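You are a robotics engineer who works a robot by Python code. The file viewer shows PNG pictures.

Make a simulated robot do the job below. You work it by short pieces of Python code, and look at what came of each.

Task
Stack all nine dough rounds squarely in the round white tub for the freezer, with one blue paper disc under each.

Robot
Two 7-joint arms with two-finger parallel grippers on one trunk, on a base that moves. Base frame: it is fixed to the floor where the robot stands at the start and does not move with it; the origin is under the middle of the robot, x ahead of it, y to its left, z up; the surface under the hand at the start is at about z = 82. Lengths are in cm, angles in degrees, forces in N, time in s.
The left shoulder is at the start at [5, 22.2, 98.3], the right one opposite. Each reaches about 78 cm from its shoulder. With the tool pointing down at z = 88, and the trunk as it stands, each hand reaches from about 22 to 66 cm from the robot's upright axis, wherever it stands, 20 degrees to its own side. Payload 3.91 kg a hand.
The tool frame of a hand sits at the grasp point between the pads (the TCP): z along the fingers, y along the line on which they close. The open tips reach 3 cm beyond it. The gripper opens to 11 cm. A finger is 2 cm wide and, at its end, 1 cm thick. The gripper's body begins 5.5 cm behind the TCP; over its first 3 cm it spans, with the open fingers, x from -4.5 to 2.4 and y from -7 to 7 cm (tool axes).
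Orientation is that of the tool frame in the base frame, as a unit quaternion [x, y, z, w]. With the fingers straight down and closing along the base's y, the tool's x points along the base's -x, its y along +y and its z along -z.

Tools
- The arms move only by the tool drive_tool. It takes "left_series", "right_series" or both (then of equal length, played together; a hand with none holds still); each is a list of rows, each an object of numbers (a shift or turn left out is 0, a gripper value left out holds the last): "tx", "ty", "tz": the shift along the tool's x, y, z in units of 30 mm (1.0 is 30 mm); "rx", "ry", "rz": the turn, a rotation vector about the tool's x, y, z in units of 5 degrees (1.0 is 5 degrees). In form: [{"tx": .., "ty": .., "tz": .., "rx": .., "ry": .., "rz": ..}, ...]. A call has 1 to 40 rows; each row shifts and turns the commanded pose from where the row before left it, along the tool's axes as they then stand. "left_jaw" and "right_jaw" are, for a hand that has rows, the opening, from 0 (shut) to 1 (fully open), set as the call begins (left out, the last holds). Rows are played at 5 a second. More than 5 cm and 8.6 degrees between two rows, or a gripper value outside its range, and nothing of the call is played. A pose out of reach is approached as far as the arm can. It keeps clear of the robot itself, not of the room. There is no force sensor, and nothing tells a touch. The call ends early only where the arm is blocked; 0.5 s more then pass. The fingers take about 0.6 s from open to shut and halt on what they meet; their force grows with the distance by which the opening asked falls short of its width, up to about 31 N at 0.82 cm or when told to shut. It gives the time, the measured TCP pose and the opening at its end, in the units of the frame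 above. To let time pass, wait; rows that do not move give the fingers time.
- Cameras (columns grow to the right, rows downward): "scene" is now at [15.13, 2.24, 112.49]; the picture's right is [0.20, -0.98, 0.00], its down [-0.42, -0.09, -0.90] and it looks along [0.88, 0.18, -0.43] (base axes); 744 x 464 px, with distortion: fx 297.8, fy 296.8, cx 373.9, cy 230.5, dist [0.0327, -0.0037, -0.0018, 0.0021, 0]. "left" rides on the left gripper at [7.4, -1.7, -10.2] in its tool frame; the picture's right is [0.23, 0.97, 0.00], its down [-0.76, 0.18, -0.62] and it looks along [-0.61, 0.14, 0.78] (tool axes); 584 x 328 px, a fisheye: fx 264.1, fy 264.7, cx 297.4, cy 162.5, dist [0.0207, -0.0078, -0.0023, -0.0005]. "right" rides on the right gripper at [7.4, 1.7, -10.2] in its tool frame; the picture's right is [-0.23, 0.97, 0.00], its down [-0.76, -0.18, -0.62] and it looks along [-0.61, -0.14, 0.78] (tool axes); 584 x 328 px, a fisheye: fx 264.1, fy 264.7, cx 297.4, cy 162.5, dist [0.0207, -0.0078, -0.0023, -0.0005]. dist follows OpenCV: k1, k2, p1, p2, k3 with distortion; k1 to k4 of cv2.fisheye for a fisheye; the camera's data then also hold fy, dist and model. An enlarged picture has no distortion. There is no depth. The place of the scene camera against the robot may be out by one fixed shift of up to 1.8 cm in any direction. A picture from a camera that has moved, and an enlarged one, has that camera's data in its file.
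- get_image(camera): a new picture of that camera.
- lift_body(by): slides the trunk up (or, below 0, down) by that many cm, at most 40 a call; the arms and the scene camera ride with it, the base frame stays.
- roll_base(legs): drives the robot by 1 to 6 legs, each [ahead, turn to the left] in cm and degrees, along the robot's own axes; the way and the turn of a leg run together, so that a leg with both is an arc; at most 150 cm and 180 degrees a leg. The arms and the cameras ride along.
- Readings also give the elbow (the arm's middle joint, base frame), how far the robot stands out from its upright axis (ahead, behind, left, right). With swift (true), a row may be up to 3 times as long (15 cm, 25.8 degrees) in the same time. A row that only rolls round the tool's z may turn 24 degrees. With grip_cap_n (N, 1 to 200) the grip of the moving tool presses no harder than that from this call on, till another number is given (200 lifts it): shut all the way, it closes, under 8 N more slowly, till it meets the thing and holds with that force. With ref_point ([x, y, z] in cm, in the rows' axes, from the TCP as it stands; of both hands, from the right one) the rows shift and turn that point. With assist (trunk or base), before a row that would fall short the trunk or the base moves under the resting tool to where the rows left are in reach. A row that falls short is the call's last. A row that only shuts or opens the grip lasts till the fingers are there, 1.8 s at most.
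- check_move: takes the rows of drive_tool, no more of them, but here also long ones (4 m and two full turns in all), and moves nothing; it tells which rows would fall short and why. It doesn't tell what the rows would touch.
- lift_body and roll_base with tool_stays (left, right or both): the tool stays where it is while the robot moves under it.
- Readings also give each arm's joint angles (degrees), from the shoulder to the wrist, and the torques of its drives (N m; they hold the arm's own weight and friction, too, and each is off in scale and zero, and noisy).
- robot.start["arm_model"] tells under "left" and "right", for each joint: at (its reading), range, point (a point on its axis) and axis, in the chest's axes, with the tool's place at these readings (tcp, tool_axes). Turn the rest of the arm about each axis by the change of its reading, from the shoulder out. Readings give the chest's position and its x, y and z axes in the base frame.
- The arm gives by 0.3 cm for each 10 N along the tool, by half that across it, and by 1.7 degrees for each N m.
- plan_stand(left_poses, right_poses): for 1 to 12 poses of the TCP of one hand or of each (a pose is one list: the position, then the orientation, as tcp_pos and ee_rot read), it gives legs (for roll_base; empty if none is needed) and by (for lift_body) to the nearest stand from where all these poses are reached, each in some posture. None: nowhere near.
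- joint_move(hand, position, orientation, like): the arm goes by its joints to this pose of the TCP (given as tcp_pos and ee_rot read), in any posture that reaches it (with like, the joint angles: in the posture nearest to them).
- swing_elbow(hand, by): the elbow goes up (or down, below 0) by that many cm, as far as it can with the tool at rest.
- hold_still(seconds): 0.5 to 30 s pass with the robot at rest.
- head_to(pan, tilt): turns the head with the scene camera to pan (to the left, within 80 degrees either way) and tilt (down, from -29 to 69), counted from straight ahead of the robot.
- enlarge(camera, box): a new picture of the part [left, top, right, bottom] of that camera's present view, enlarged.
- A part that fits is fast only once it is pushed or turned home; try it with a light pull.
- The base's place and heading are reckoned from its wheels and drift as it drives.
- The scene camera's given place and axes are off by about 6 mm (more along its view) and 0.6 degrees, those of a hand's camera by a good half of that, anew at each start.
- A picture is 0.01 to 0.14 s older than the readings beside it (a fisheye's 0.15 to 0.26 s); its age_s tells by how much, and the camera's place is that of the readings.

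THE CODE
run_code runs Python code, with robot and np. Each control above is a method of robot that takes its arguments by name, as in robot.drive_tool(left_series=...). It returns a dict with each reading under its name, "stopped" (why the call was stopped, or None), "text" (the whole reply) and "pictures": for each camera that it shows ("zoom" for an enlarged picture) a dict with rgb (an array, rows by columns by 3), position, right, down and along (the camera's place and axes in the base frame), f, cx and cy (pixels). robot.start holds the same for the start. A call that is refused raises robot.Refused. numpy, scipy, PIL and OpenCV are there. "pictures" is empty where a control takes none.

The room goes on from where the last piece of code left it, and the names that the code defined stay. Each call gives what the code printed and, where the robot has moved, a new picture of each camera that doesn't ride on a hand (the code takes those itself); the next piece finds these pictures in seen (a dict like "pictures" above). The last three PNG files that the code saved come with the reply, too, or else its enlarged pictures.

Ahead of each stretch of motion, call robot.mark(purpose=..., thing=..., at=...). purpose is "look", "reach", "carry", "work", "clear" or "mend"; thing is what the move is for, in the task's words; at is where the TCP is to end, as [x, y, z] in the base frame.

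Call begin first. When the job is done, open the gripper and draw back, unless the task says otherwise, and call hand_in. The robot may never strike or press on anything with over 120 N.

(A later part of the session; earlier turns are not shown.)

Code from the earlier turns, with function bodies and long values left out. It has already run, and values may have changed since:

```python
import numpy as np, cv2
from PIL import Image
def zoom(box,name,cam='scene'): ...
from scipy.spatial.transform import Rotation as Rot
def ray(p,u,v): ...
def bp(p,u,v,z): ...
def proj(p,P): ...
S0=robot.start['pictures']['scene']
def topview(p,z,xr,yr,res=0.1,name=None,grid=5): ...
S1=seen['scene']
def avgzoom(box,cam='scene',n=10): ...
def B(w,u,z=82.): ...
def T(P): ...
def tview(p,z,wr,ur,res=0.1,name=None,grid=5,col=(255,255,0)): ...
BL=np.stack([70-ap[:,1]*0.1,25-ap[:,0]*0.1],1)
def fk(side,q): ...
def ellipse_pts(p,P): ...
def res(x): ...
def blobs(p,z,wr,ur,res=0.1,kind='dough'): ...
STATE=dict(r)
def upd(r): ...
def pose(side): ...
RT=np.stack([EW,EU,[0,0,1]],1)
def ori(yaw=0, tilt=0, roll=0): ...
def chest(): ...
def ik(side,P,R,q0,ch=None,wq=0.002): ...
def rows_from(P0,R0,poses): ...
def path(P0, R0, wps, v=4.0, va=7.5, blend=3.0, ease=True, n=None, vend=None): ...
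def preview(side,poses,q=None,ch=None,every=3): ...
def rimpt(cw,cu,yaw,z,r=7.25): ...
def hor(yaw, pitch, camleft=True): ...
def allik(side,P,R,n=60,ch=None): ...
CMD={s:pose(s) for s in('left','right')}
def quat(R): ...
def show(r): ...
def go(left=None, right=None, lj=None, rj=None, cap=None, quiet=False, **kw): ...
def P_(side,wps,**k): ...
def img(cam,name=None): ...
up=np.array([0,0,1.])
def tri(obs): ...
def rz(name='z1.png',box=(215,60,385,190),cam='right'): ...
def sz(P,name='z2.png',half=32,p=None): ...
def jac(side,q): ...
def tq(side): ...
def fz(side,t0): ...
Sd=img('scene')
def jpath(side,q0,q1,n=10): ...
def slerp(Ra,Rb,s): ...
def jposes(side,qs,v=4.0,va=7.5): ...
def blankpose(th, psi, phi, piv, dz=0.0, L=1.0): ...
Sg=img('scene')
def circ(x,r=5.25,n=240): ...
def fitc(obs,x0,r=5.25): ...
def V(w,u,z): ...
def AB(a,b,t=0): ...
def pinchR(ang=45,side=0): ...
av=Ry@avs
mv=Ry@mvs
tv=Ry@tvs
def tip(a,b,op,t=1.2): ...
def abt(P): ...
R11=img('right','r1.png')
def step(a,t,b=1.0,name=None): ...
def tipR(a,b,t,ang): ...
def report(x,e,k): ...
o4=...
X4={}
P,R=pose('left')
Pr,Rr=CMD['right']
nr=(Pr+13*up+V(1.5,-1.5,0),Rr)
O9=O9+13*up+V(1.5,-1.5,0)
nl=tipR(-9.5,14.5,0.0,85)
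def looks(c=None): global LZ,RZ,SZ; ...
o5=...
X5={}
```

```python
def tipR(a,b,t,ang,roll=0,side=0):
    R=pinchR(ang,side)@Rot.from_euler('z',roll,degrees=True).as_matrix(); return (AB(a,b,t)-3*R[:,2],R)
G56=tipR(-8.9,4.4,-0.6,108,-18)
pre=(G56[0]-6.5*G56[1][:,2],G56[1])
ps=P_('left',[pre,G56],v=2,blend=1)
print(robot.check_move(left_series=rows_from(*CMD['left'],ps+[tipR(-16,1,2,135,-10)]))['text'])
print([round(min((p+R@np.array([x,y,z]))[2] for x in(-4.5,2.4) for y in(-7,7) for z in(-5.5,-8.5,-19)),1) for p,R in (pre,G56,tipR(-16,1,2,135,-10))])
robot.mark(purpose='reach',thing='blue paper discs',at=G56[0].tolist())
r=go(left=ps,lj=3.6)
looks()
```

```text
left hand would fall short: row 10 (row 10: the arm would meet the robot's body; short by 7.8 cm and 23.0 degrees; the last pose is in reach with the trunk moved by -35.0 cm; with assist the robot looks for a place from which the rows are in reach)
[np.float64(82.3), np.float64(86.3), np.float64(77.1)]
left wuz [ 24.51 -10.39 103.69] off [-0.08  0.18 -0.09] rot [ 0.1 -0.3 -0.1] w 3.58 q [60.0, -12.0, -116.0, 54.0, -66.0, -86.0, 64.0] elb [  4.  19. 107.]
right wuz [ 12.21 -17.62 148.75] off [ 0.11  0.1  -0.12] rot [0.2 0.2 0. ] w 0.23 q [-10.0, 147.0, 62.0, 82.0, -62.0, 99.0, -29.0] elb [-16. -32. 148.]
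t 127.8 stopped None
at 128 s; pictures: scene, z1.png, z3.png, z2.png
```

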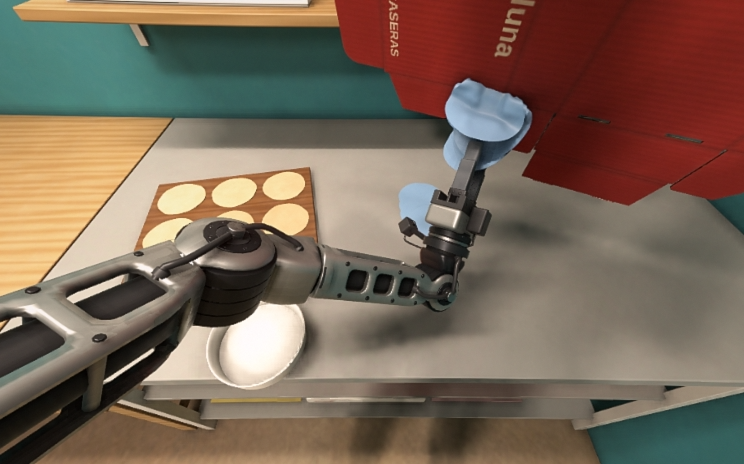

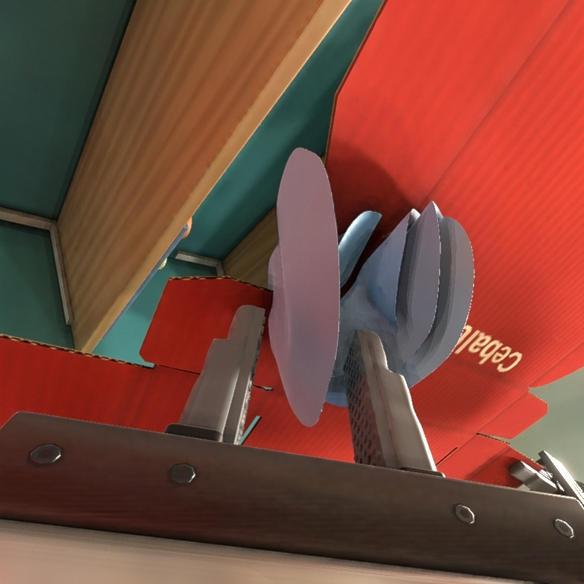

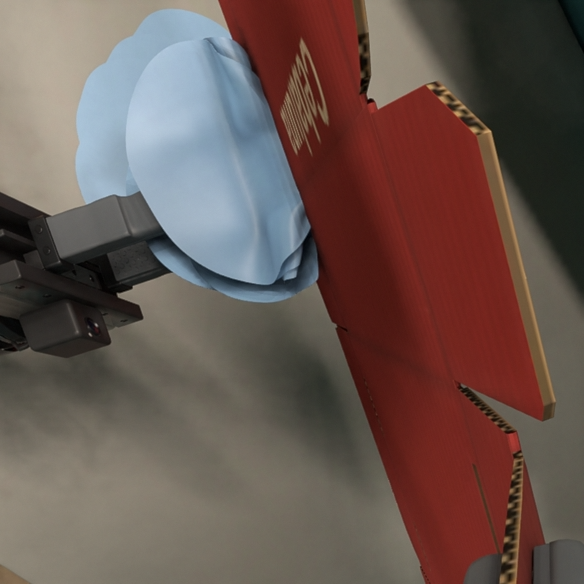

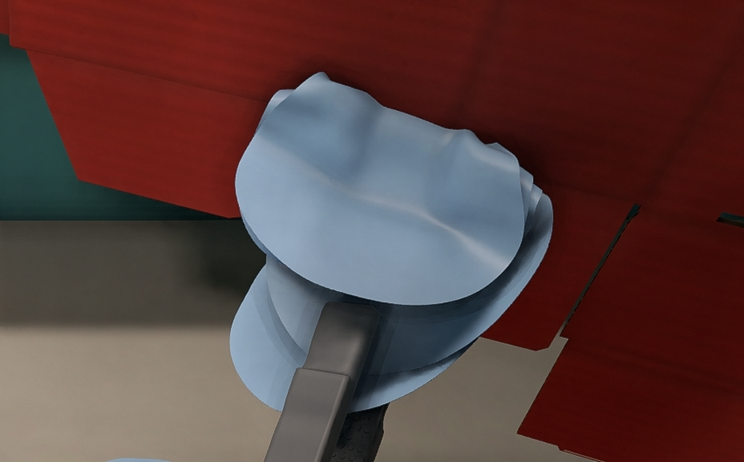

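```python
def lowpt(p,R):
    return round(min(min((p+R@np.array([x,y,z]))[2] for x in(-4.5,2.4) for y in(-7,7) for z in(-5.5,-8.5)),(p-19*R[:,2])[2]-5.5),1)
r=go(left=[CMD['left']],lj=0); tb=tq('left'); trb=tq('right')
robot.mark(purpose='work',thing='blue paper discs',at=tipR(-14,3,2,95,-10)[0].tolist())
def step2(*pz,v=0.9):
    ps=P_('left',[tipR(*pz)],v=v,va=4)
    assert lowpt(*ps[-1])>84.5, lowpt(*ps[-1])
    r=go(left=ps,quiet=True)
    F=fz('left',tb); Fw=RT@F
    print(pz,'F(a,b,t)',np.round([Fw@av,Fw@mv,Fw@tv],1),'w',STATE['left_width'],'offR',(abt(pose('right')[0])-abt(CMD['right'][0])).round(2),'low',lowpt(*ps[-1]))
    return np.linalg.norm(F)
f=step2(-10.3,3.4,0.2,104,-15)
if f<12: f=step2(-11.5,2.6,0.9,100,-12)
looks()
```

```text
left wuz [ 24.53 -10.38 103.69] off [-0.06  0.2  -0.09] rot [ 0.1 -0.3 -0.1] w 0.15 q [60.0, -12.0, -116.0, 54.0, -66.0, -86.0, 64.0] elb [  4.  19. 107.]
right wuz [ 12.2  -17.6  148.76] off [ 0.11  0.11 -0.11] rot [0.2 0.2 0. ] w 0.23 q [-10.0, 147.0, 62.0, 82.0, -62.0, 99.0, -29.0] elb [-16. -32. 148.]
t 128.4 stopped None
(-10.3, 3.4, 0.2, 104, -15) F(a,b,t) [ 1.3 -0.2 -3.2] w 0.15 offR [-0.03  0.02  0.21] low 86.9
(-11.5, 2.6, 0.9, 100, -12) F(a,b,t) [ 5.5 -1.3 -4.8] w 0.17 offR [-0.29 -0.14  0.31] low 87.3
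at 131 s; pictures: scene, z1.png, z3.png, z2.png
```

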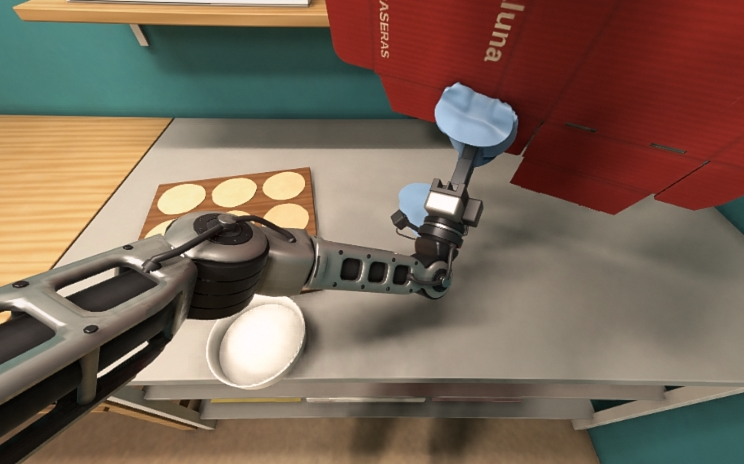

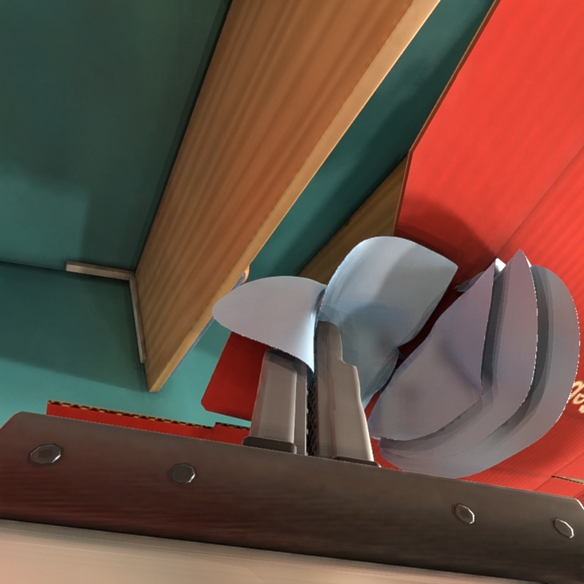

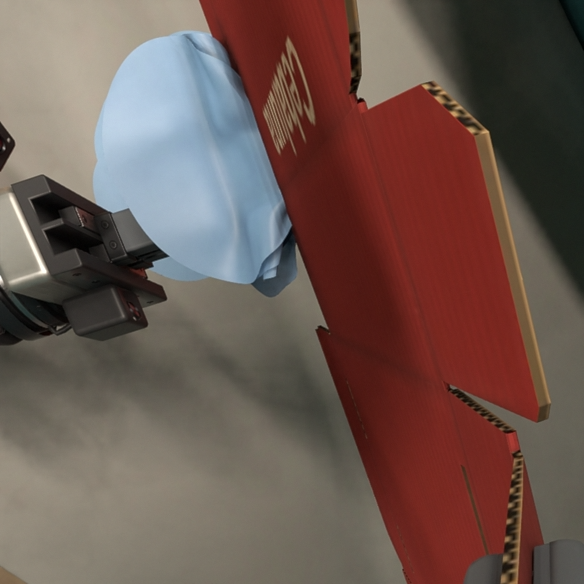

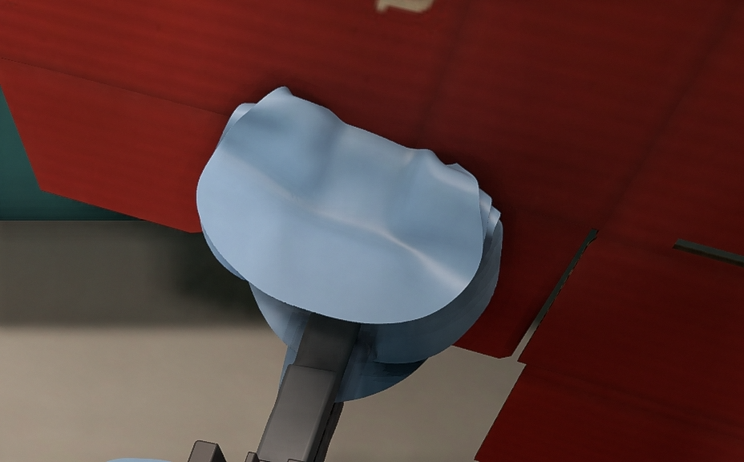

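```python
for pz in ((-12.6,2.6,1.1,97,-10),(-13.7,2.6,1.4,94,-8),(-14.8,2.6,1.7,91,-6)):
    f=step2(*pz)
    if f>15: break
looks()
```

```text
(-12.6, 2.6, 1.1, 97, -10) F(a,b,t) [13.3  0.3 -6.1] w 0.17 offR [-0.5   0.06  0.36] low 87.3
(-13.7, 2.6, 1.4, 94, -8) F(a,b,t) [21.5 -0.9 -8.2] w 0.17 offR [-0.95 -0.    0.44] low 87.3
at 134 s; pictures: scene, z1.png, z3.png, z2.png
```

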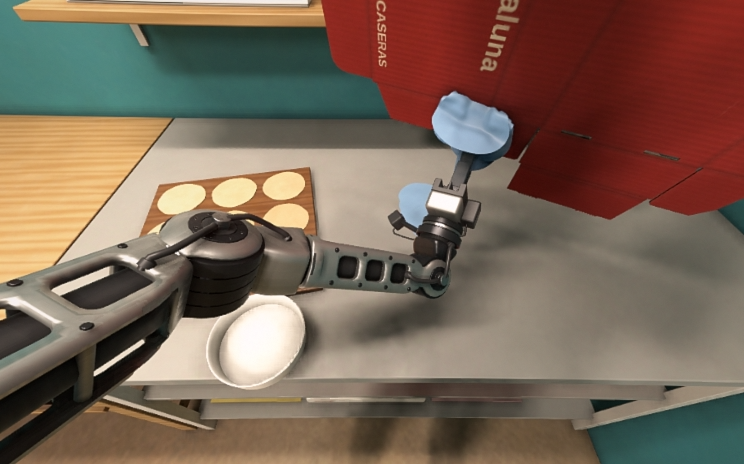

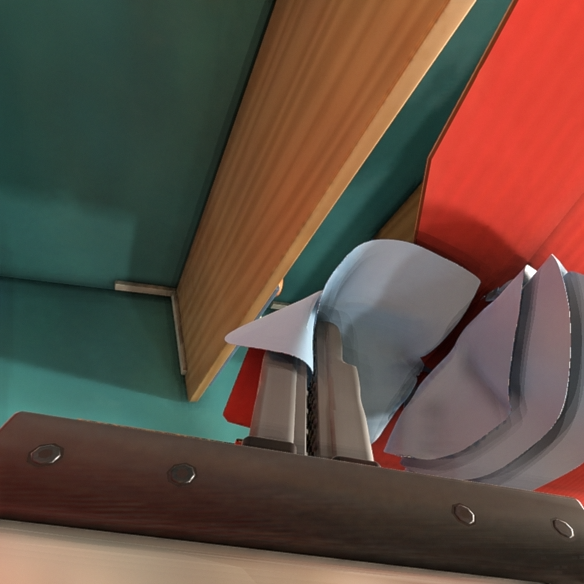

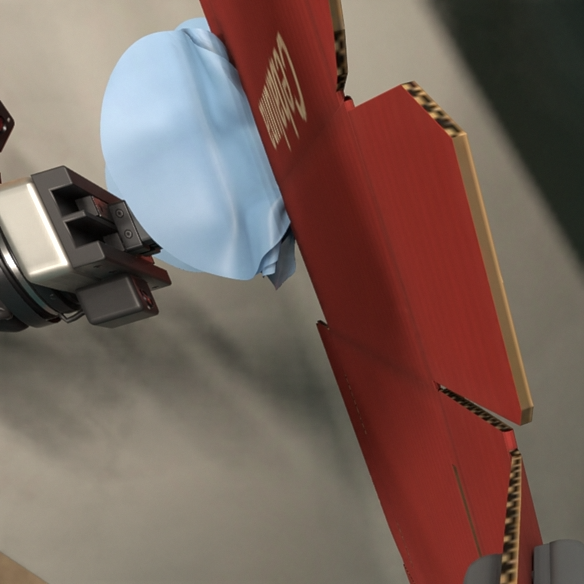

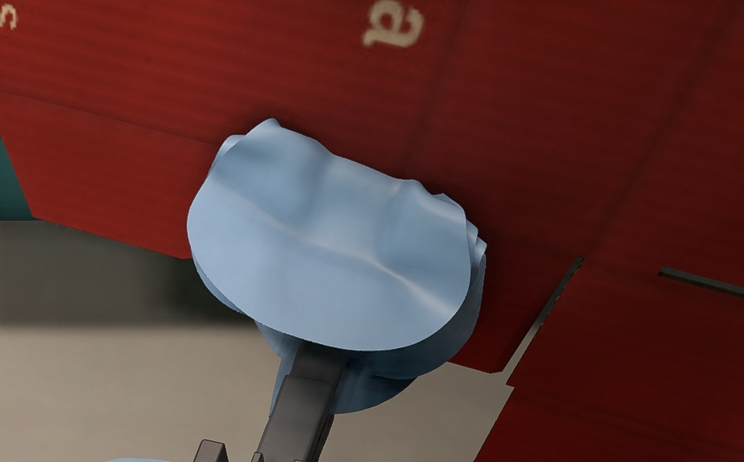

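```python
r=upd(robot.hold_still(seconds=0.5)); Fw=RT@fz('left',tb); print(np.round([Fw@av,Fw@mv,Fw@tv],1))
for pz in ((-14.3,2.6,1.6,94,-8),(-14.9,2.6,1.8,93,-8),(-15.5,2.6,2.0,92,-8)):
    f=step2(*pz,v=0.6)
    if f>31: break
looks()
R12=img('right'); Image.fromarray(np.vstack([R11['rgb'][:230],R12['rgb'][:230]])).save('z3.png')
```

```text
[22.3  0.5 -7.5]
(-14.3, 2.6, 1.6, 94, -8) F(a,b,t) [28.1  0.  -8.7] w 0.17 offR [-1.24  0.06  0.48] low 86.7
(-14.9, 2.6, 1.8, 93, -8) F(a,b,t) [34.2  2.  -8.4] w 0.17 offR [-1.48  0.04  0.38] low 86.5
at 140 s; pictures: scene, z1.png, z2.png, z3.png
```

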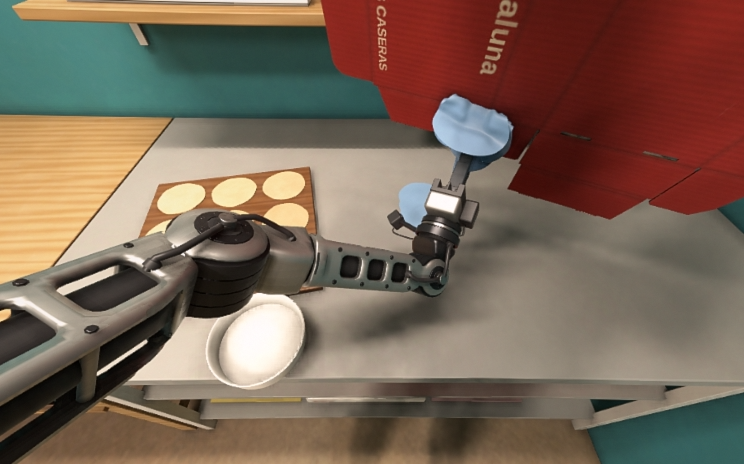

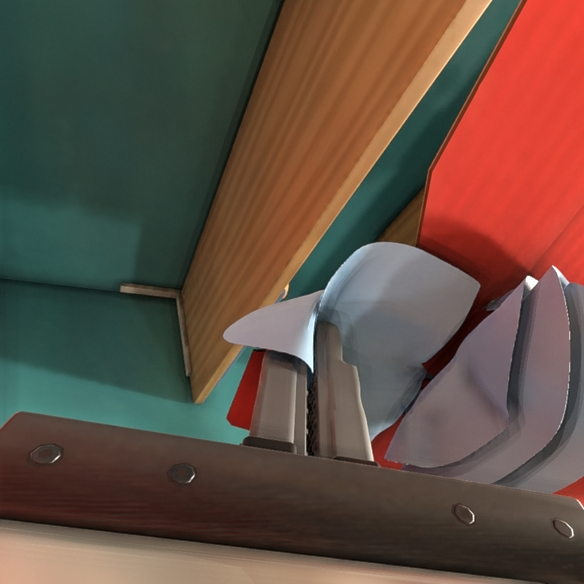

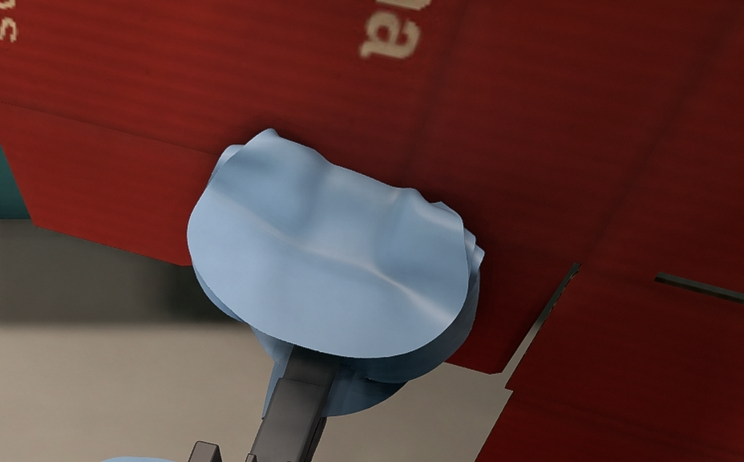

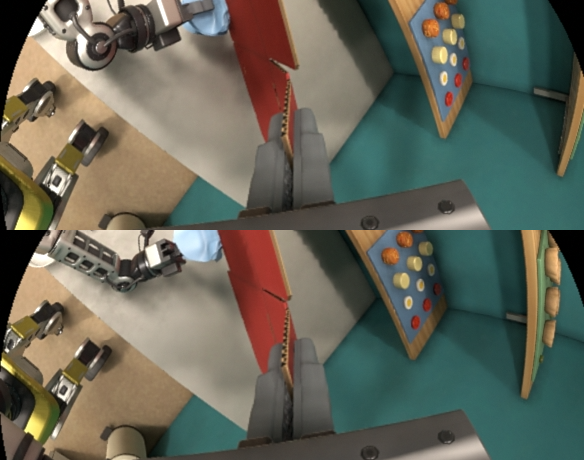

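```python
robot.mark(purpose='mend',thing='blue paper discs',at=tipR(-6.5,14,0,92,-5)[0].tolist())
wps=[tipR(-11.8,2.8,0.8,98,-10),tipR(-9.3,4.6,0.0,100,-10),tipR(-7.6,6.0,-0.5,96,-8)]
r=go(left=P_('left',wps,v=1.3,blend=0.8),quiet=True)
Fw=RT@fz('left',tb); print(np.round([Fw@av,Fw@mv,Fw@tv],1))
looks(); Image.fromarray(LZ['rgb']).save('z3.png')
ps=P_('left',[tipR(-6.0,15,-0.8,86,-5)],v=2.0); print(lowpt(*ps[-1]),robot.check_move(left_series=rows_from(*CMD['left'],ps))['text'])
r=go(left=ps)
Fw=RT@fz('left',tb); print(np.round([Fw@av,Fw@mv,Fw@tv],1))
LZ=robot.enlarge(camera='left',box=[130,0,450,220])['pictures']['zoom']; Image.fromarray(LZ['rgb']).save('z1.png')
SZ=sz(AB(-6,11,0),'z2.png',half=70)
```

```text
[-2.2 -3.4 -3. ]
93.2 every row is in reach
left wuz [ 13.88  -6.08 103.74] off [-0.11  0.11 -0.16] rot [ 0.  -0.2  0.3] w 0.18 q [63.0, 4.0, -116.0, 103.0, -50.0, -93.0, 22.0] elb [  5.  27. 108.]
right wuz [ 12.04 -17.64 148.79] off [-0.05  0.07 -0.08] rot [ 0.2 -0.1 -0.4] w 0.23 q [-10.0, 147.0, 62.0, 83.0, -62.0, 99.0, -29.0] elb [-16. -32. 148.]
t 144.2 stopped None
[-4.1 -7.9 -3.3]
at 144 s; pictures: scene, z3.png, z1.png, z2.png
```

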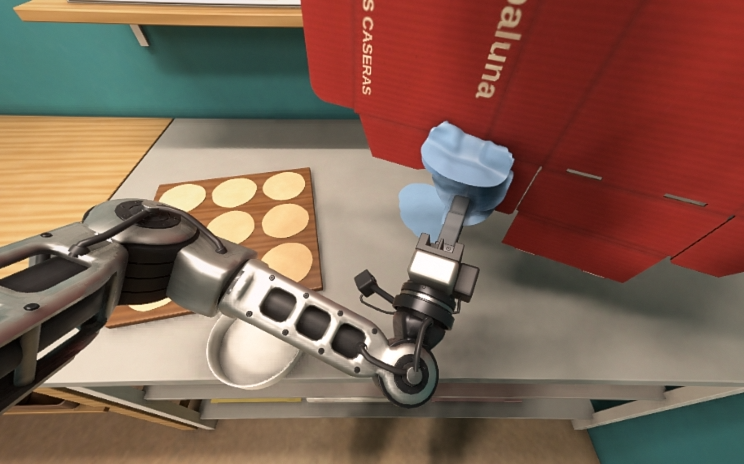

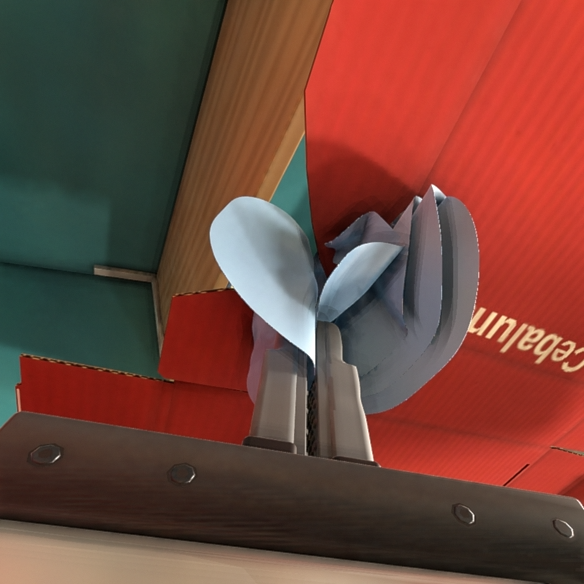

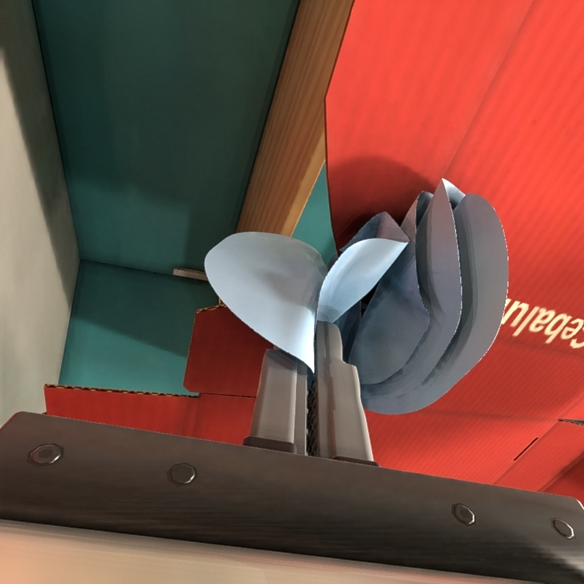

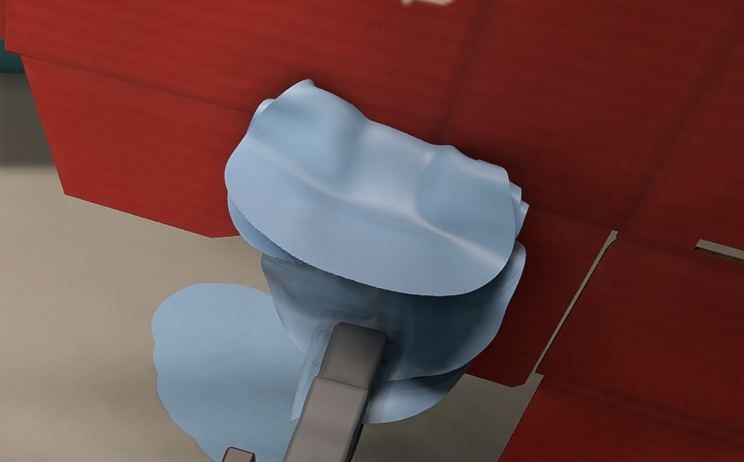

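```python
robot.mark(purpose='mend',thing='blue paper discs',at=B(18,40,103).tolist())
r=go(left=P_('left',[tipR(-7.8,6.0,-0.5,92,-6)],v=2.0),quiet=True)
r=go(left=[CMD['left']],lj=2.6,quiet=True)
lp=(B(18,40,102),ori(-50,20))
wps=[tipR(-8.0,14,-0.5,88,-6),(B(14,16,105),slerp(tipR(-8,14,0,88,-6)[1],lp[1],0.5)),lp]
ps=P_('left',wps,v=3.5)
t=robot.check_move(left_series=rows_from(*CMD['left'],ps))['text']; print(t,min(lowpt(*p) for p in ps))
if t.startswith('every'): r=go(left=ps)
SZ=sz(AB(-6,3,0),'z2.png',half=62)
# shelf edge
def linewz(p,u,v):
    d=ray(p,u,v); o=T(p['position']); d=RT.T@d; return o[[0,2]],d[[0,2]]
def meet(a,b):
    s=np.linalg.solve(np.stack([a[1],-b[1]],1),b[0]-a[0]); return a[0]+s[0]*a[1]
print(meet(linewz(S0,400,75),linewz(Sd,400,27)), meet(linewz(S1,300,15),linewz(S0,300,76)))
```

```text
left hand would fall short: row 11 (row 11: joint 4 at its end (1 is at the shoulder); short by 1.6 cm and 4.0 degrees; another posture of the arm reaches the last pose; with assist the robot looks for a place from which the rows are in reach) 91.4
[ 47.33751002 114.79966693] [ 48.0308697  114.60109317]
at 147 s; pictures: scene, z2.png
```

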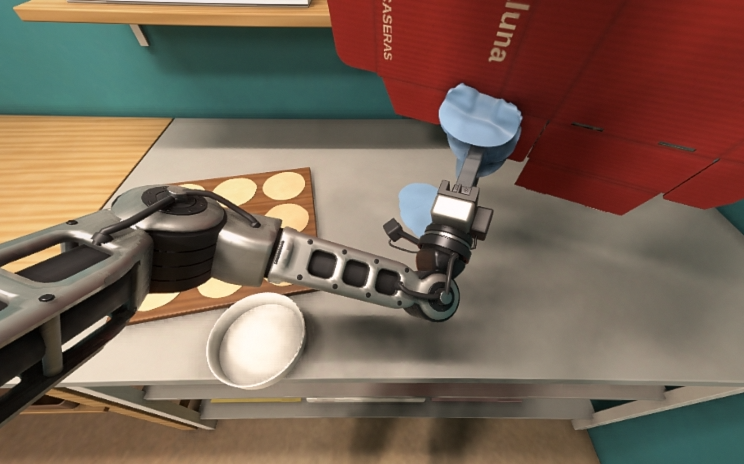

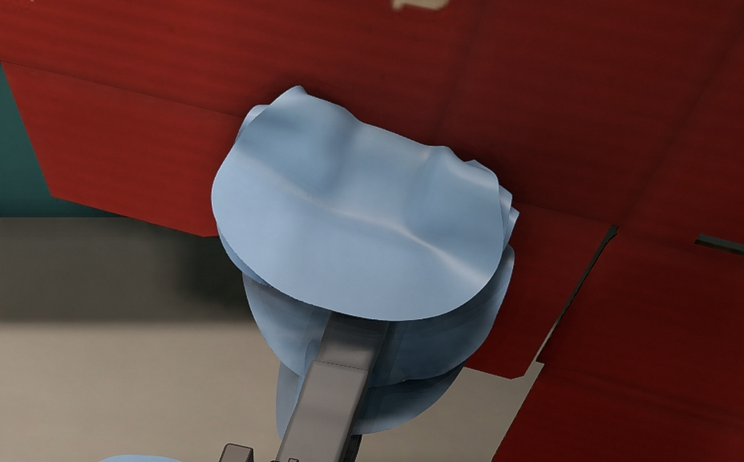

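```python
Ra=tipR(-8,14,0,88,-6)[1]
for via in ((B(17,10,100),0.5),(B(18,12,98),0.6),(B(18,12,97),0.75)):
    wps=[tipR(-8.0,13,-0.5,88,-6),(via[0],slerp(Ra,lp[1],via[1])),(B(22,40,100),lp[1])]
    ps=P_('left',wps,v=3.5)
    t=robot.check_move(left_series=rows_from(*CMD['left'],ps))['text']; print(t,min(lowpt(*p) for p in ps),min((p+3*R[:,2])[2] for p,R in ps))
    if t.startswith('every'): break
if t.startswith('every'): r=go(left=ps)
SZ=sz(AB(-6,3,0),'z2.png',half=62)
```

```text
every row is in reach 91.7 97.18092213764227
left wuz [22.01 40.05 99.83] off [ 0.01  0.05 -0.17] rot [0.2 0.2 0.3] w 2.55 q [80.0, 71.0, -87.0, 94.0, 96.0, -67.0, -29.0] elb [ -9.  55. 121.]
right wuz [ 12.23 -17.59 148.78] off [ 0.14  0.12 -0.09] rot [0.  0.3 0. ] w 0.21 q [-10.0, 147.0, 62.0, 83.0, -62.0, 99.0, -29.0] elb [-16. -32. 148.]
t 151.1 stopped None
at 151 s; pictures: scene, z2.png
```

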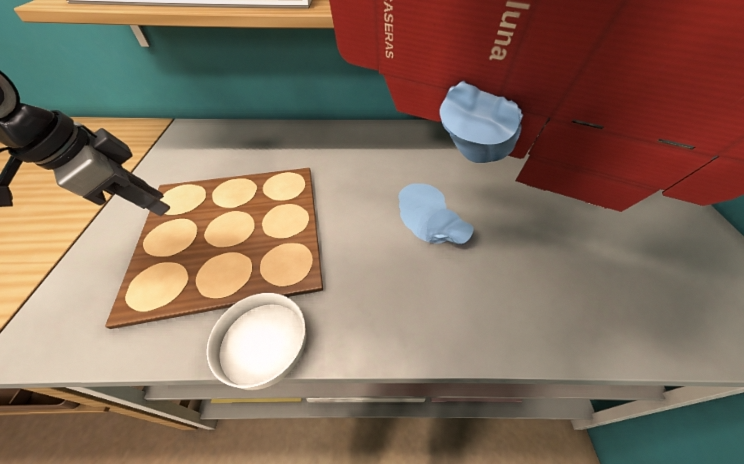

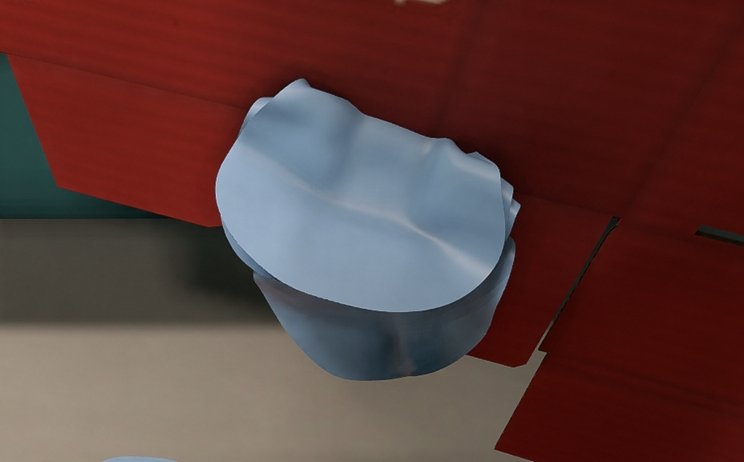

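```python
z=zoom([390,175,500,255],'z1.png')
def gR(yaw,pitch,roll): return hor(yaw,pitch,True)@Rot.from_euler('z',roll,degrees=True).as_matrix()
Rr=CMD['right'][1]; zt_=RT.T@Rr[:,2]; print('yaw',np.degrees(np.arctan2(zt_[1],zt_[0])),'pitch',np.degrees(np.arcsin(-zt_[2])))
zt0=np.array([np.cos(np.radians(15)),np.sin(np.radians(15))]); xt0=np.array([-zt0[1],zt0[0]])
BLt=np.stack([(BL-[-1.3,-25.1])@xt0,0*BL[:,0],(BL-[-1.3,-25.1])@zt0],1)
def ext(P,R):
    Q=T(P+BLt@R.T); hi=Q[Q[:,2]>108]
    return 'w',Q[:,0].min().round(0),Q[:,0].max().round(0),'u',Q[:,1].min().round(0),Q[:,1].max().round(0),'z',Q[:,2].min().round(0),'head',np.linalg.norm(Q-[-15,5,133],axis=1).min().round(0)
for (w_,u_,z_,yw,pt) in ((2,-25,143,-20,62),(2,-27,143,-15,65),(4,-27,143,-25,66)):
    wps=[(B(w_,u_,z_),gR(yw,pt,0))]+[(B(w_,u_,z_),gR(yw,pt,k)) for k in (45,90,135)]+[(B(8,-20,143),gR(0,58,180))]
    print(robot.check_move(right_series=rows_from(*CMD['right'],wps))['text'])
    for p in wps: print('  ',ext(*p))
```

```text
yaw -14.81875575259984 pitch 51.383097562630006
every row is in reach
   ('w', np.float64(-4.0), np.float64(31.0), 'u', np.float64(-56.0), np.float64(3.0), 'z', np.float64(93.0), 'head', np.float64(32.0))
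   ('w', np.float64(-13.0), np.float64(47.0), 'u', np.float64(-44.0), np.float64(-13.0), 'z', np.float64(88.0), 'head', np.float64(36.0))
   ('w', np.float64(-13.0), np.float64(47.0), 'u', np.float64(-41.0), np.float64(-19.0), 'z', np.float64(86.0), 'head', np.float64(25.0))
   ('w', np.float64(-4.0), np.float64(31.0), 'u', np.float64(-59.0), np.float64(-7.0), 'z', np.float64(88.0), 'head', np.float64(17.0))
   ('w', np.float64(7.0), np.float64(38.0), 'u', np.float64(-54.0), np.float64(6.0), 'z', np.float64(95.0), 'head', np.float64(26.0))
every row is in reach
   ('w', np.float64(-3.0), np.float64(28.0), 'u', np.float64(-57.0), np.float64(3.0), 'z', np.float64(92.0), 'head', np.float64(30.0))
   ('w', np.float64(-13.0), np.float64(44.0), 'u', np.float64(-45.0), np.float64(-12.0), 'z', np.float64(88.0), 'head', np.float64(38.0))
   ('w', np.float64(-14.0), np.float64(47.0), 'u', np.float64(-39.0), np.float64(-23.0), 'z', np.float64(85.0), 'head', np.float64(28.0))
   ('w', np.float64(-5.0), np.float64(33.0), 'u', np.float64(-58.0), np.float64(-9.0), 'z', np.float64(88.0), 'head', np.float64(18.0))
   ('w', np.float64(7.0), np.float64(38.0), 'u', np.float64(-54.0), np.float64(6.0), 'z', np.float64(95.0), 'head', np.float64(26.0))
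every row is in reach
   ('w', np.float64(-3.0), np.float64(33.0), 'u', np.float64(-58.0), np.float64(0.0), 'z', np.float64(91.0), 'head', np.float64(35.0))
   ('w', np.float64(-13.0), np.float64(47.0), 'u', np.float64(-44.0), np.float64(-18.0), 'z', np.float64(88.0), 'head', np.float64(38.0))
   ('w', np.float64(-12.0), np.float64(46.0), 'u', np.float64(-46.0), np.float64(-20.0), 'z', np.float64(85.0), 'head', np.float64(25.0))
   ('w', np.float64(-1.0), np.float64(29.0), 'u', np.float64(-63.0), np.float64(-8.0), 'z', np.float64(88.0), 'head', np.float64(20.0))
   ('w', np.float64(7.0), np.float64(38.0), 'u', np.float64(-54.0), np.float64(6.0), 'z', np.float64(95.0), 'head', np.float64(26.0))
at 151 s; pictures: scene, z1.png
```

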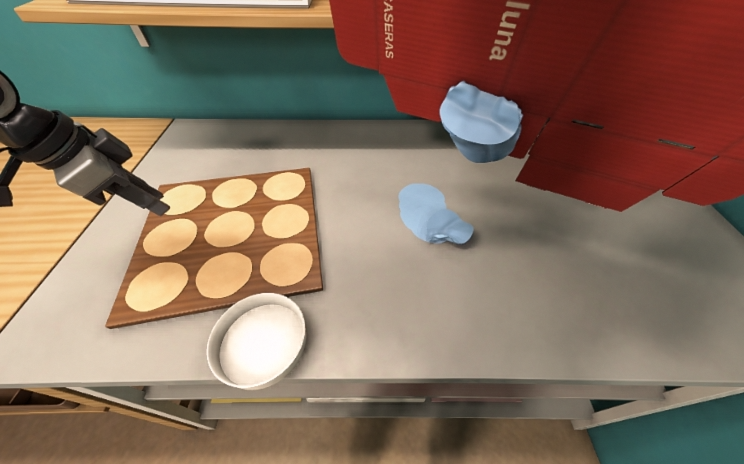

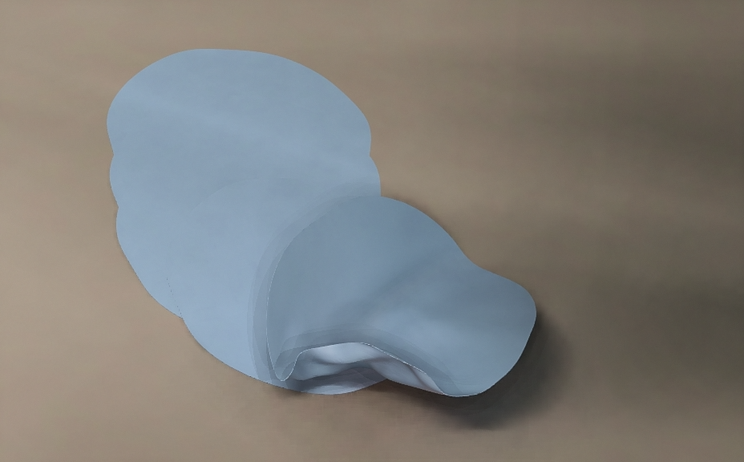

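```python
robot.mark(purpose='mend',thing='red box blank',at=B(2,-20,143).tolist())
r=upd(robot.roll_base(legs=[[-15,0]])); print(r['stopped'],r['robot x, y, heading'])
for s in CMD: CMD[s]=pose(s)
show(r); print(T(chest()[0]))
def ext(P,R):
    Q=T(P+BLt@R.T); sh_=T(chest()[0])+[5,-22,0]
    return np.round([Q[:,0].min(),Q[:,0].max(),Q[:,1].min(),Q[:,1].max(),Q[:,2].min(),np.linalg.norm(Q-(T(chest()[0])+[10,0,11]),axis=1).min(),np.linalg.norm(Q-sh_,axis=1).min()]).tolist()
wps=[(B(-5,-21,146),gR(-15,58,30)),(B(-6,-23,145),gR(-15,60,90)),(B(-4,-23,144),gR(-8,59,140)),(B(2,-21,143),gR(0,54,180))]
ps=P_('right',wps,v=3,va=7)
t=robot.check_move(right_series=rows_from(*CMD['right'],ps))['text']; print(len(ps),t)
for p in ps[::3]+[ps[-1]]: print(ext(*p))
q=preview('right',ps,every=5)
```

```text
None [-0.13, 5.28, 12.7]
left wuz [  7.01  39.99 100.01] off [0. 0. 0.] rot [0. 0. 0.] w 2.55 q [80.0, 71.0, -87.0, 94.0, 96.0, -67.0, -29.0] elb [-24.  55. 121.]
right wuz [ -2.83 -17.5  148.96] off [0. 0. 0.] rot [0. 0. 0.] w 0.21 q [-10.0, 147.0, 62.0, 83.0, -62.0, 99.0, -29.0] elb [-31. -32. 148.]
t 152.9 stopped None
[-40.92330733   4.90540227 122.46      ]
25 every row is in reach
[-10.0, 35.0, -48.0, 10.0, 103.0, 38.0, 39.0]
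[-16.0, 37.0, -46.0, 1.0, 95.0, 39.0, 32.0]
[-20.0, 41.0, -39.0, -10.0, 91.0, 36.0, 24.0]
[-21.0, 42.0, -32.0, -21.0, 89.0, 31.0, 18.0]
[-21.0, 41.0, -36.0, -18.0, 88.0, 25.0, 16.0]
[-17.0, 37.0, -45.0, -11.0, 88.0, 22.0, 21.0]
[-11.0, 32.0, -52.0, -5.0, 91.0, 23.0, 29.0]
[-5.0, 31.0, -55.0, 2.0, 95.0, 29.0, 38.0]
[0.0, 35.0, -55.0, 5.0, 97.0, 36.0, 44.0]
[0.0, 35.0, -55.0, 5.0, 97.0, 36.0, 44.0]
0 [ -3.  -17.9 148.7] [-10. 146.  61.  83. -62.  99. -27.] 0.0 elbow [-31. -32. 148.]
5 [ -5.2 -21.5 145.8] [ -5. 140.  55.  88. -57. 101.   3.] 0.0 elbow [-33. -35. 146.]
10 [ -5.8 -22.6 145.2] [ -1. 140.  49.  89. -55.  99.  35.] 0.0 elbow [-34. -35. 146.]
15 [ -5.  -23.  144.5] [  2. 141.  42.  90. -51.  95.  66.] 0.0 elbow [-35. -35. 147.]
20 [ -1.9 -22.3 143.6] [  1. 144.  37.  89. -48.  85.  97.] 0.0 elbow [-35. -34. 147.]
24 [  2. -21. 143.] [ -2. 147.  34.  88. -46.  76. 117.] 0.0 elbow [-33. -33. 148.]
at 153 s; pictures: scene
```

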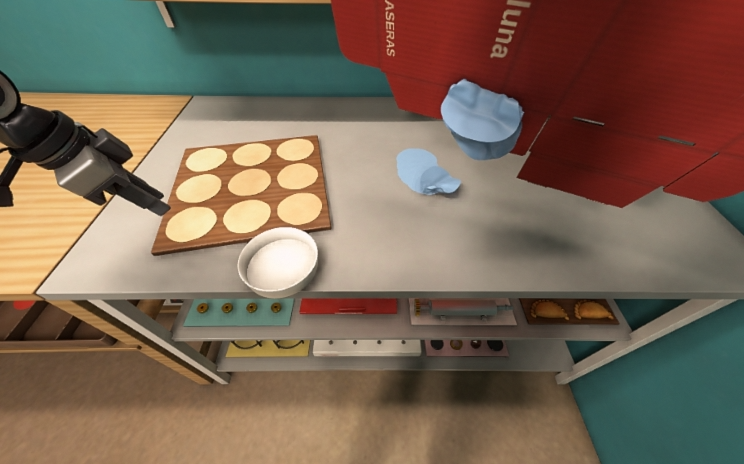

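```python
r=go(right=ps)
S5=img('scene')
P,R=pose('right'); A_=P+R@np.array([17,0,37.]); print(T(A_))
SZ=sz(B(17,-37,110),'z2.png',half=60)
```

```text
left wuz [ 7.01 39.99 99.98] off [ 0.    0.   -0.03] rot [0. 0. 0.] w 2.55 q [80.0, 71.0, -87.0, 94.0, 96.0, -67.0, -29.0] elb [-24.  55. 121.]
right wuz [  2.04 -21.07 142.8 ] off [ 0.04 -0.07 -0.2 ] rot [-0.1  0.1 -0.2] w 0.21 q [-10.0, 139.0, 50.0, 88.0, -58.0, 84.0, 124.0] elb [-31. -36. 145.]
t 158.3 stopped None
[ 23.7527758  -38.10989249 112.8618339 ]
Traceback (most recent call last):
  File "code90", line 5, in <module>
    SZ=sz(B(17,-37,110),'z2.png',half=60)
  File "code32", line 9, in sz
    z=robot.enlarge(camera='scene',box=[int(u-half*1.6),int(v-half),int(u+half*1.6),int(v+half)])['pictures']['zoom']
      ~~~~~~~~~~~~~^^^^^^^^^^^^^^^^^^^^^^^^^^^^^^^^^^^^^^^^^^^^^^^^^^^^^^^^^^^^^^^^^^^^^^^^^^^^^^
Refused: 751 is not a number from 0 to 744
at 158 s; pictures: scene
```

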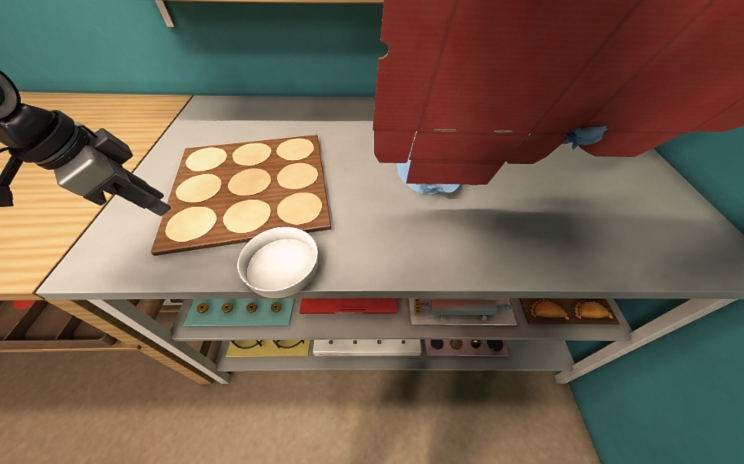

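```python
Zt=avgzoom([552,113,620,160],'scene',6); a=np.clip((Zt['rgb']/255.)**0.7*255*1.25,0,255).astype(np.uint8); Image.fromarray(a).save('z2.png')
R13=img('right','r1.png')
```

```text
at 158 s; pictures: z2.png, r1.png
```

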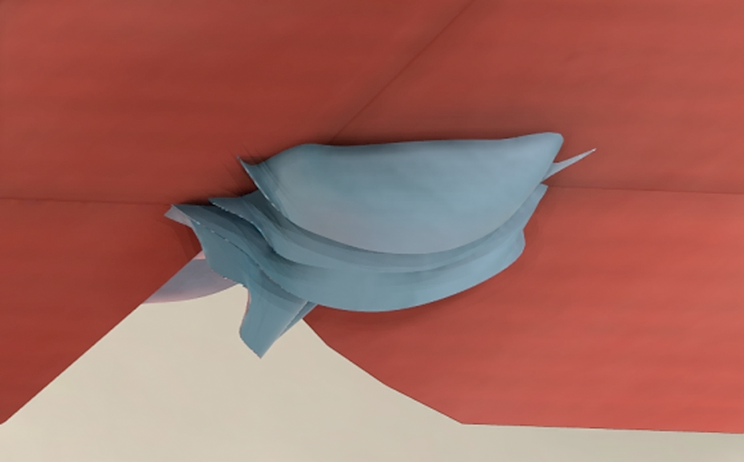

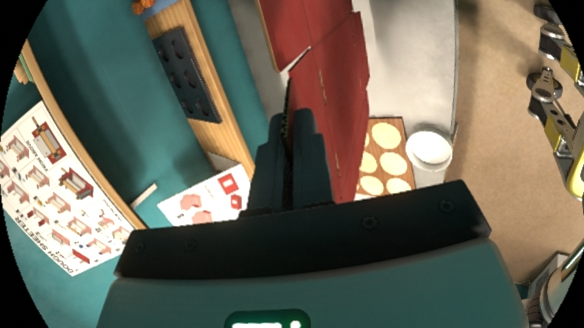

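```python
Sq=Sg
im=tview(z,82.6,(15,50),(-25,5),0.05,'t1.png',5)
im=tview(z,82.6,(15,50),(-25,5),0.1,None,0).astype(int); m=(im[...,2]-im[...,0]>15)
ii,jj=np.nonzero(m); DP=np.stack([50-ii*.1+0.5,5-jj*.1-0.3],1)[::20]
print(DP.min(0),DP.max(0))
print('right edge',T(bp(S5,600,94,82)),T(bp(S5,744,243,82)),T(bp(S5,690,188,82)))
from matplotlib.path import Path as MP
```

```text
[ 26.  -16.9] [44.8 -1.5]
right edge [ 75.1083158  -72.81119998  82.        ] [ 10.61827206 -70.40082446  82.        ] [ 27.31191734 -71.01961732  82.        ]
Traceback (most recent call last):
  File "code92", line 8, in <module>
    from matplotlib.path import Path as MP
ModuleNotFoundError: No module named 'matplotlib'
at 158 s; pictures: t1.png
```

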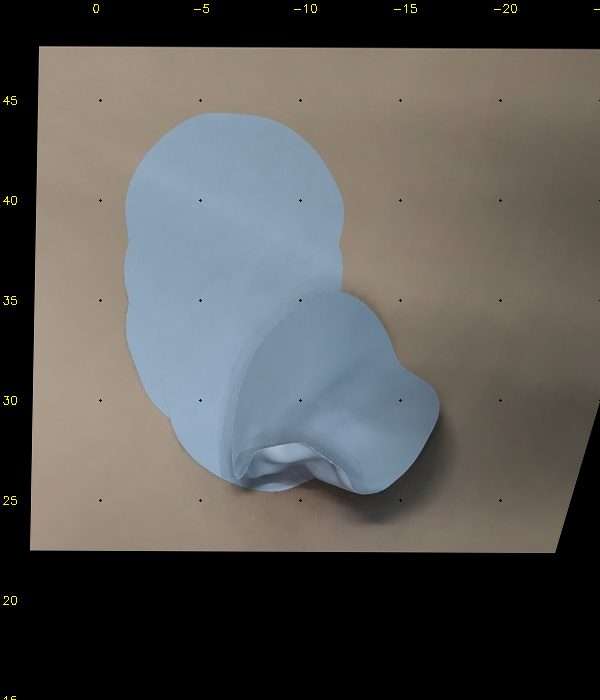

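```python
def outline(gw,gu,yaw,flip=True):
    a=np.radians(yaw); zt=np.array([np.cos(a),np.sin(a)]); xt=np.array([-zt[1],zt[0]])*(-1 if flip else 1)
    return np.array([gw,gu])+BLt[:,0:1]*xt+BLt[:,2:3]*zt, zt, xt
res_=[]
for gw in (-10,-8,-6):
  for yaw in range(-60,20,3):
    for gu in np.arange(-50,-10,1.):
        Q,zt,xt=outline(gw,gu,yaw)
        if Q[:,1].min()<-70: continue
        c32=Q.astype(np.float32)
        d=-max(cv2.pointPolygonTest(c32,(float(a),float(b)),True) for a,b in DP[::4])
        com=np.array([gw,gu])+27.9*zt+0.96*xt
        res_.append((round(d,1),gw,gu,yaw,round(Q[:,1].min(),1),round(Q[:,0].min(),1),com.round(0).tolist(),(np.array([gw,gu])+37*zt+7*xt).round(0).tolist()))
res_.sort(reverse=True)
for gw in (-10,-8,-6):
    for x in [x for x in res_ if x[1]==gw][:5]: print(x)
```

```text
(8.8, -10, np.float64(-16.0), -60, np.float64(-69.2), np.float64(-29.0), [3.0, -41.0], [2.0, -52.0])
(8.3, -10, np.float64(-17.0), -57, np.float64(-69.8), np.float64(-27.2), [4.0, -41.0], [4.0, -52.0])
(8.2, -10, np.float64(-15.0), -60, np.float64(-68.2), np.float64(-29.0), [3.0, -40.0], [2.0, -51.0])
(7.7, -10, np.float64(-16.0), -57, np.float64(-68.8), np.float64(-27.2), [4.0, -40.0], [4.0, -51.0])
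(7.6, -10, np.float64(-14.0), -60, np.float64(-67.2), np.float64(-29.0), [3.0, -39.0], [2.0, -50.0])
(7.2, -8, np.float64(-16.0), -60, np.float64(-69.2), np.float64(-27.0), [5.0, -41.0], [4.0, -52.0])
(6.8, -8, np.float64(-17.0), -57, np.float64(-69.8), np.float64(-25.2), [6.0, -41.0], [6.0, -52.0])
(6.6, -8, np.float64(-15.0), -60, np.float64(-68.2), np.float64(-27.0), [5.0, -40.0], [4.0, -51.0])
(6.2, -8, np.float64(-16.0), -57, np.float64(-68.8), np.float64(-25.2), [6.0, -40.0], [6.0, -51.0])
(6.0, -8, np.float64(-14.0), -60, np.float64(-67.2), np.float64(-27.0), [5.0, -39.0], [4.0, -50.0])
(5.7, -6, np.float64(-16.0), -60, np.float64(-69.2), np.float64(-25.0), [7.0, -41.0], [6.0, -52.0])
(5.3, -6, np.float64(-17.0), -57, np.float64(-69.8), np.float64(-23.2), [8.0, -41.0], [8.0, -52.0])
(5.0, -6, np.float64(-15.0), -60, np.float64(-68.2), np.float64(-25.0), [7.0, -40.0], [6.0, -51.0])
(4.7, -6, np.float64(-16.0), -57, np.float64(-68.8), np.float64(-23.2), [8.0, -40.0], [8.0, -51.0])
(4.4, -6, np.float64(-14.0), -60, np.float64(-67.2), np.float64(-25.0), [7.0, -39.0], [6.0, -50.0])
at 158 s; pictures: none, as the robot has not moved
```

```python
ok=[x for x in res_ if x[6][0]>=14 and x[5]>=-15]
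for x in ok[:14]: print([float(v) if not isinstance(v,list) else v for v in x])
```

```text
[0.3, -6.0, -18.0, -42.0, -69.6, -14.4, [14.0, -37.0], [17.0, -48.0]]
[-0.2, -6.0, -19.0, -39.0, -70.0, -13.0, [15.0, -37.0], [18.0, -48.0]]
[-0.5, -6.0, -17.0, -42.0, -68.6, -14.4, [14.0, -36.0], [17.0, -47.0]]
[-1.0, -6.0, -18.0, -39.0, -69.0, -13.0, [15.0, -36.0], [18.0, -47.0]]
[-1.1, -8.0, -19.0, -36.0, -69.2, -13.6, [14.0, -36.0], [18.0, -46.0]]
[-1.4, -6.0, -16.0, -42.0, -67.6, -14.4, [14.0, -35.0], [17.0, -46.0]]
[-1.4, -6.0, -19.0, -36.0, -69.2, -11.6, [16.0, -36.0], [20.0, -46.0]]
[-1.7, -6.0, -17.0, -39.0, -68.0, -13.0, [15.0, -35.0], [18.0, -46.0]]
[-1.7, -10.0, -21.0, -30.0, -69.3, -12.7, [14.0, -36.0], [19.0, -46.0]]
[-1.9, -6.0, -15.0, -42.0, -66.6, -14.4, [14.0, -34.0], [17.0, -45.0]]
[-1.9, -8.0, -20.0, -33.0, -69.4, -12.2, [15.0, -36.0], [19.0, -46.0]]
[-2.0, -8.0, -18.0, -36.0, -68.2, -13.6, [14.0, -35.0], [18.0, -45.0]]
[-2.2, -6.0, -20.0, -33.0, -69.4, -10.2, [17.0, -36.0], [21.0, -46.0]]
[-2.4, -6.0, -18.0, -36.0, -68.2, -11.6, [16.0, -35.0], [20.0, -45.0]]
at 158 s; pictures: none, as the robot has not moved
```

```python
def hangext(P,R):
    # blank hanging about 20 deg steeper than the tool
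    zt=R[:,2]; ax=np.cross(zt,-up); ax/=np.linalg.norm(ax)
    Rh=Rot.from_rotvec(ax*np.radians(20)).as_matrix()
    Q=T(P+8*zt+((BLt-[0,0,8])@R.T)@Rh.T); return Q
for hp in ((B(-7,-34,141),gR(-35,54,180)),(B(-6,-35,141),gR(-42,54,180))):
    ps=P_('right',[hp],v=3,va=6)
    print(robot.check_move(right_series=rows_from(*CMD['right'],ps))['text'])
    Q=hangext(*hp)+[15,0,0]; print(Q.min(0).round(0),Q.max(0).round(0),Q[Q[:,1].argmax()].round(0),Q[[0,5,6,3]].round(0).tolist())
    q=preview('right',ps,every=20)
```

```text
every row is in reach
[ -5. -68.  88.] [ 35. -19. 145.] [ 24. -19. 136.] [[35.0, -22.0, 97.0], [22.0, -42.0, 95.0], [19.0, -47.0, 94.0], [33.0, -28.0, 90.0]]
0 [  1.6 -21.6 142.9] [ -9. 139.  49.  89. -58.  84. 125.] 0.0 elbow [-31. -36. 145.]
7 [ -7. -34. 141.] [ 10. 128.  34. 100. -71. 100. 147.] 0.0 elbow [-38. -40. 142.]
every row is in reach
[ -8. -68.  88.] [ 37. -22. 145.] [ 27. -22. 136.] [[37.0, -27.0, 97.0], [22.0, -45.0, 95.0], [18.0, -49.0, 94.0], [35.0, -32.0, 90.0]]
0 [  1.7 -21.6 142.9] [ -9. 139.  49.  89. -58.  84. 125.] 0.0 elbow [-31. -36. 145.]
8 [ -6. -35. 141.] [  8. 132.  32.  98. -72.  99. 151.] 0.0 elbow [-37. -39. 143.]
at 158 s; pictures: scene
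```

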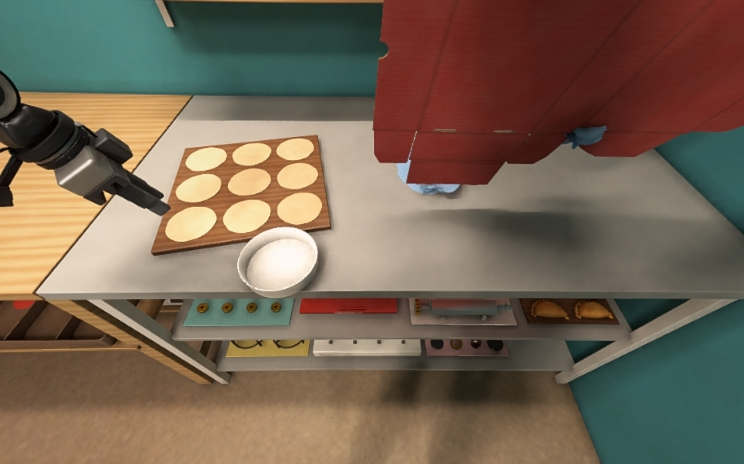

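```python
hp=(B(5.6,-11.6,141.5),gR(-17,54,180))
ps=P_('right',[hp],v=3,va=6)
t=robot.check_move(right_series=rows_from(*CMD['right'],ps))['text']; print(t)
Q=hangext(*hp); print(Q.min(0).round(0),Q.max(0).round(0))
a=np.radians(-25); Rm=np.array([[np.cos(a),-np.sin(a)],[np.sin(a),np.cos(a)]])
Qw=(Q[:,:2]-[-40.9,4.9])@Rm.T+[-26.2,1.6]; print(Qw.min(0).round(0),Qw.max(0).round(0))
if t.startswith('every'):
    robot.mark(purpose='carry',thing='red box blank',at=B(9,-33,141.5).tolist())
    r=go(right=ps,quiet=True)
    r=upd(robot.roll_base(legs=[[15.2,-25]])); print(r['stopped'],r['robot x, y, heading'])
    r=upd(robot.head_to(pan=32,tilt=54))
    for s in CMD: CMD[s]=pose(s)
    show(r); print(T(chest()[0]))
    L13=img('left','l1.png')
```

```text
right hand would fall short: row 4, 5 (row 4: joint 2 at its end (1 is at the shoulder); short by 1.2 cm and 2.0 degrees; another posture of the arm reaches the last pose; with assist the robot looks for a place from which the rows are in reach)
[  3. -46.  88.] [ 28.   9. 145.]
[ -8. -66.] [ 37. -20.]
at 158 s; pictures: scene
```

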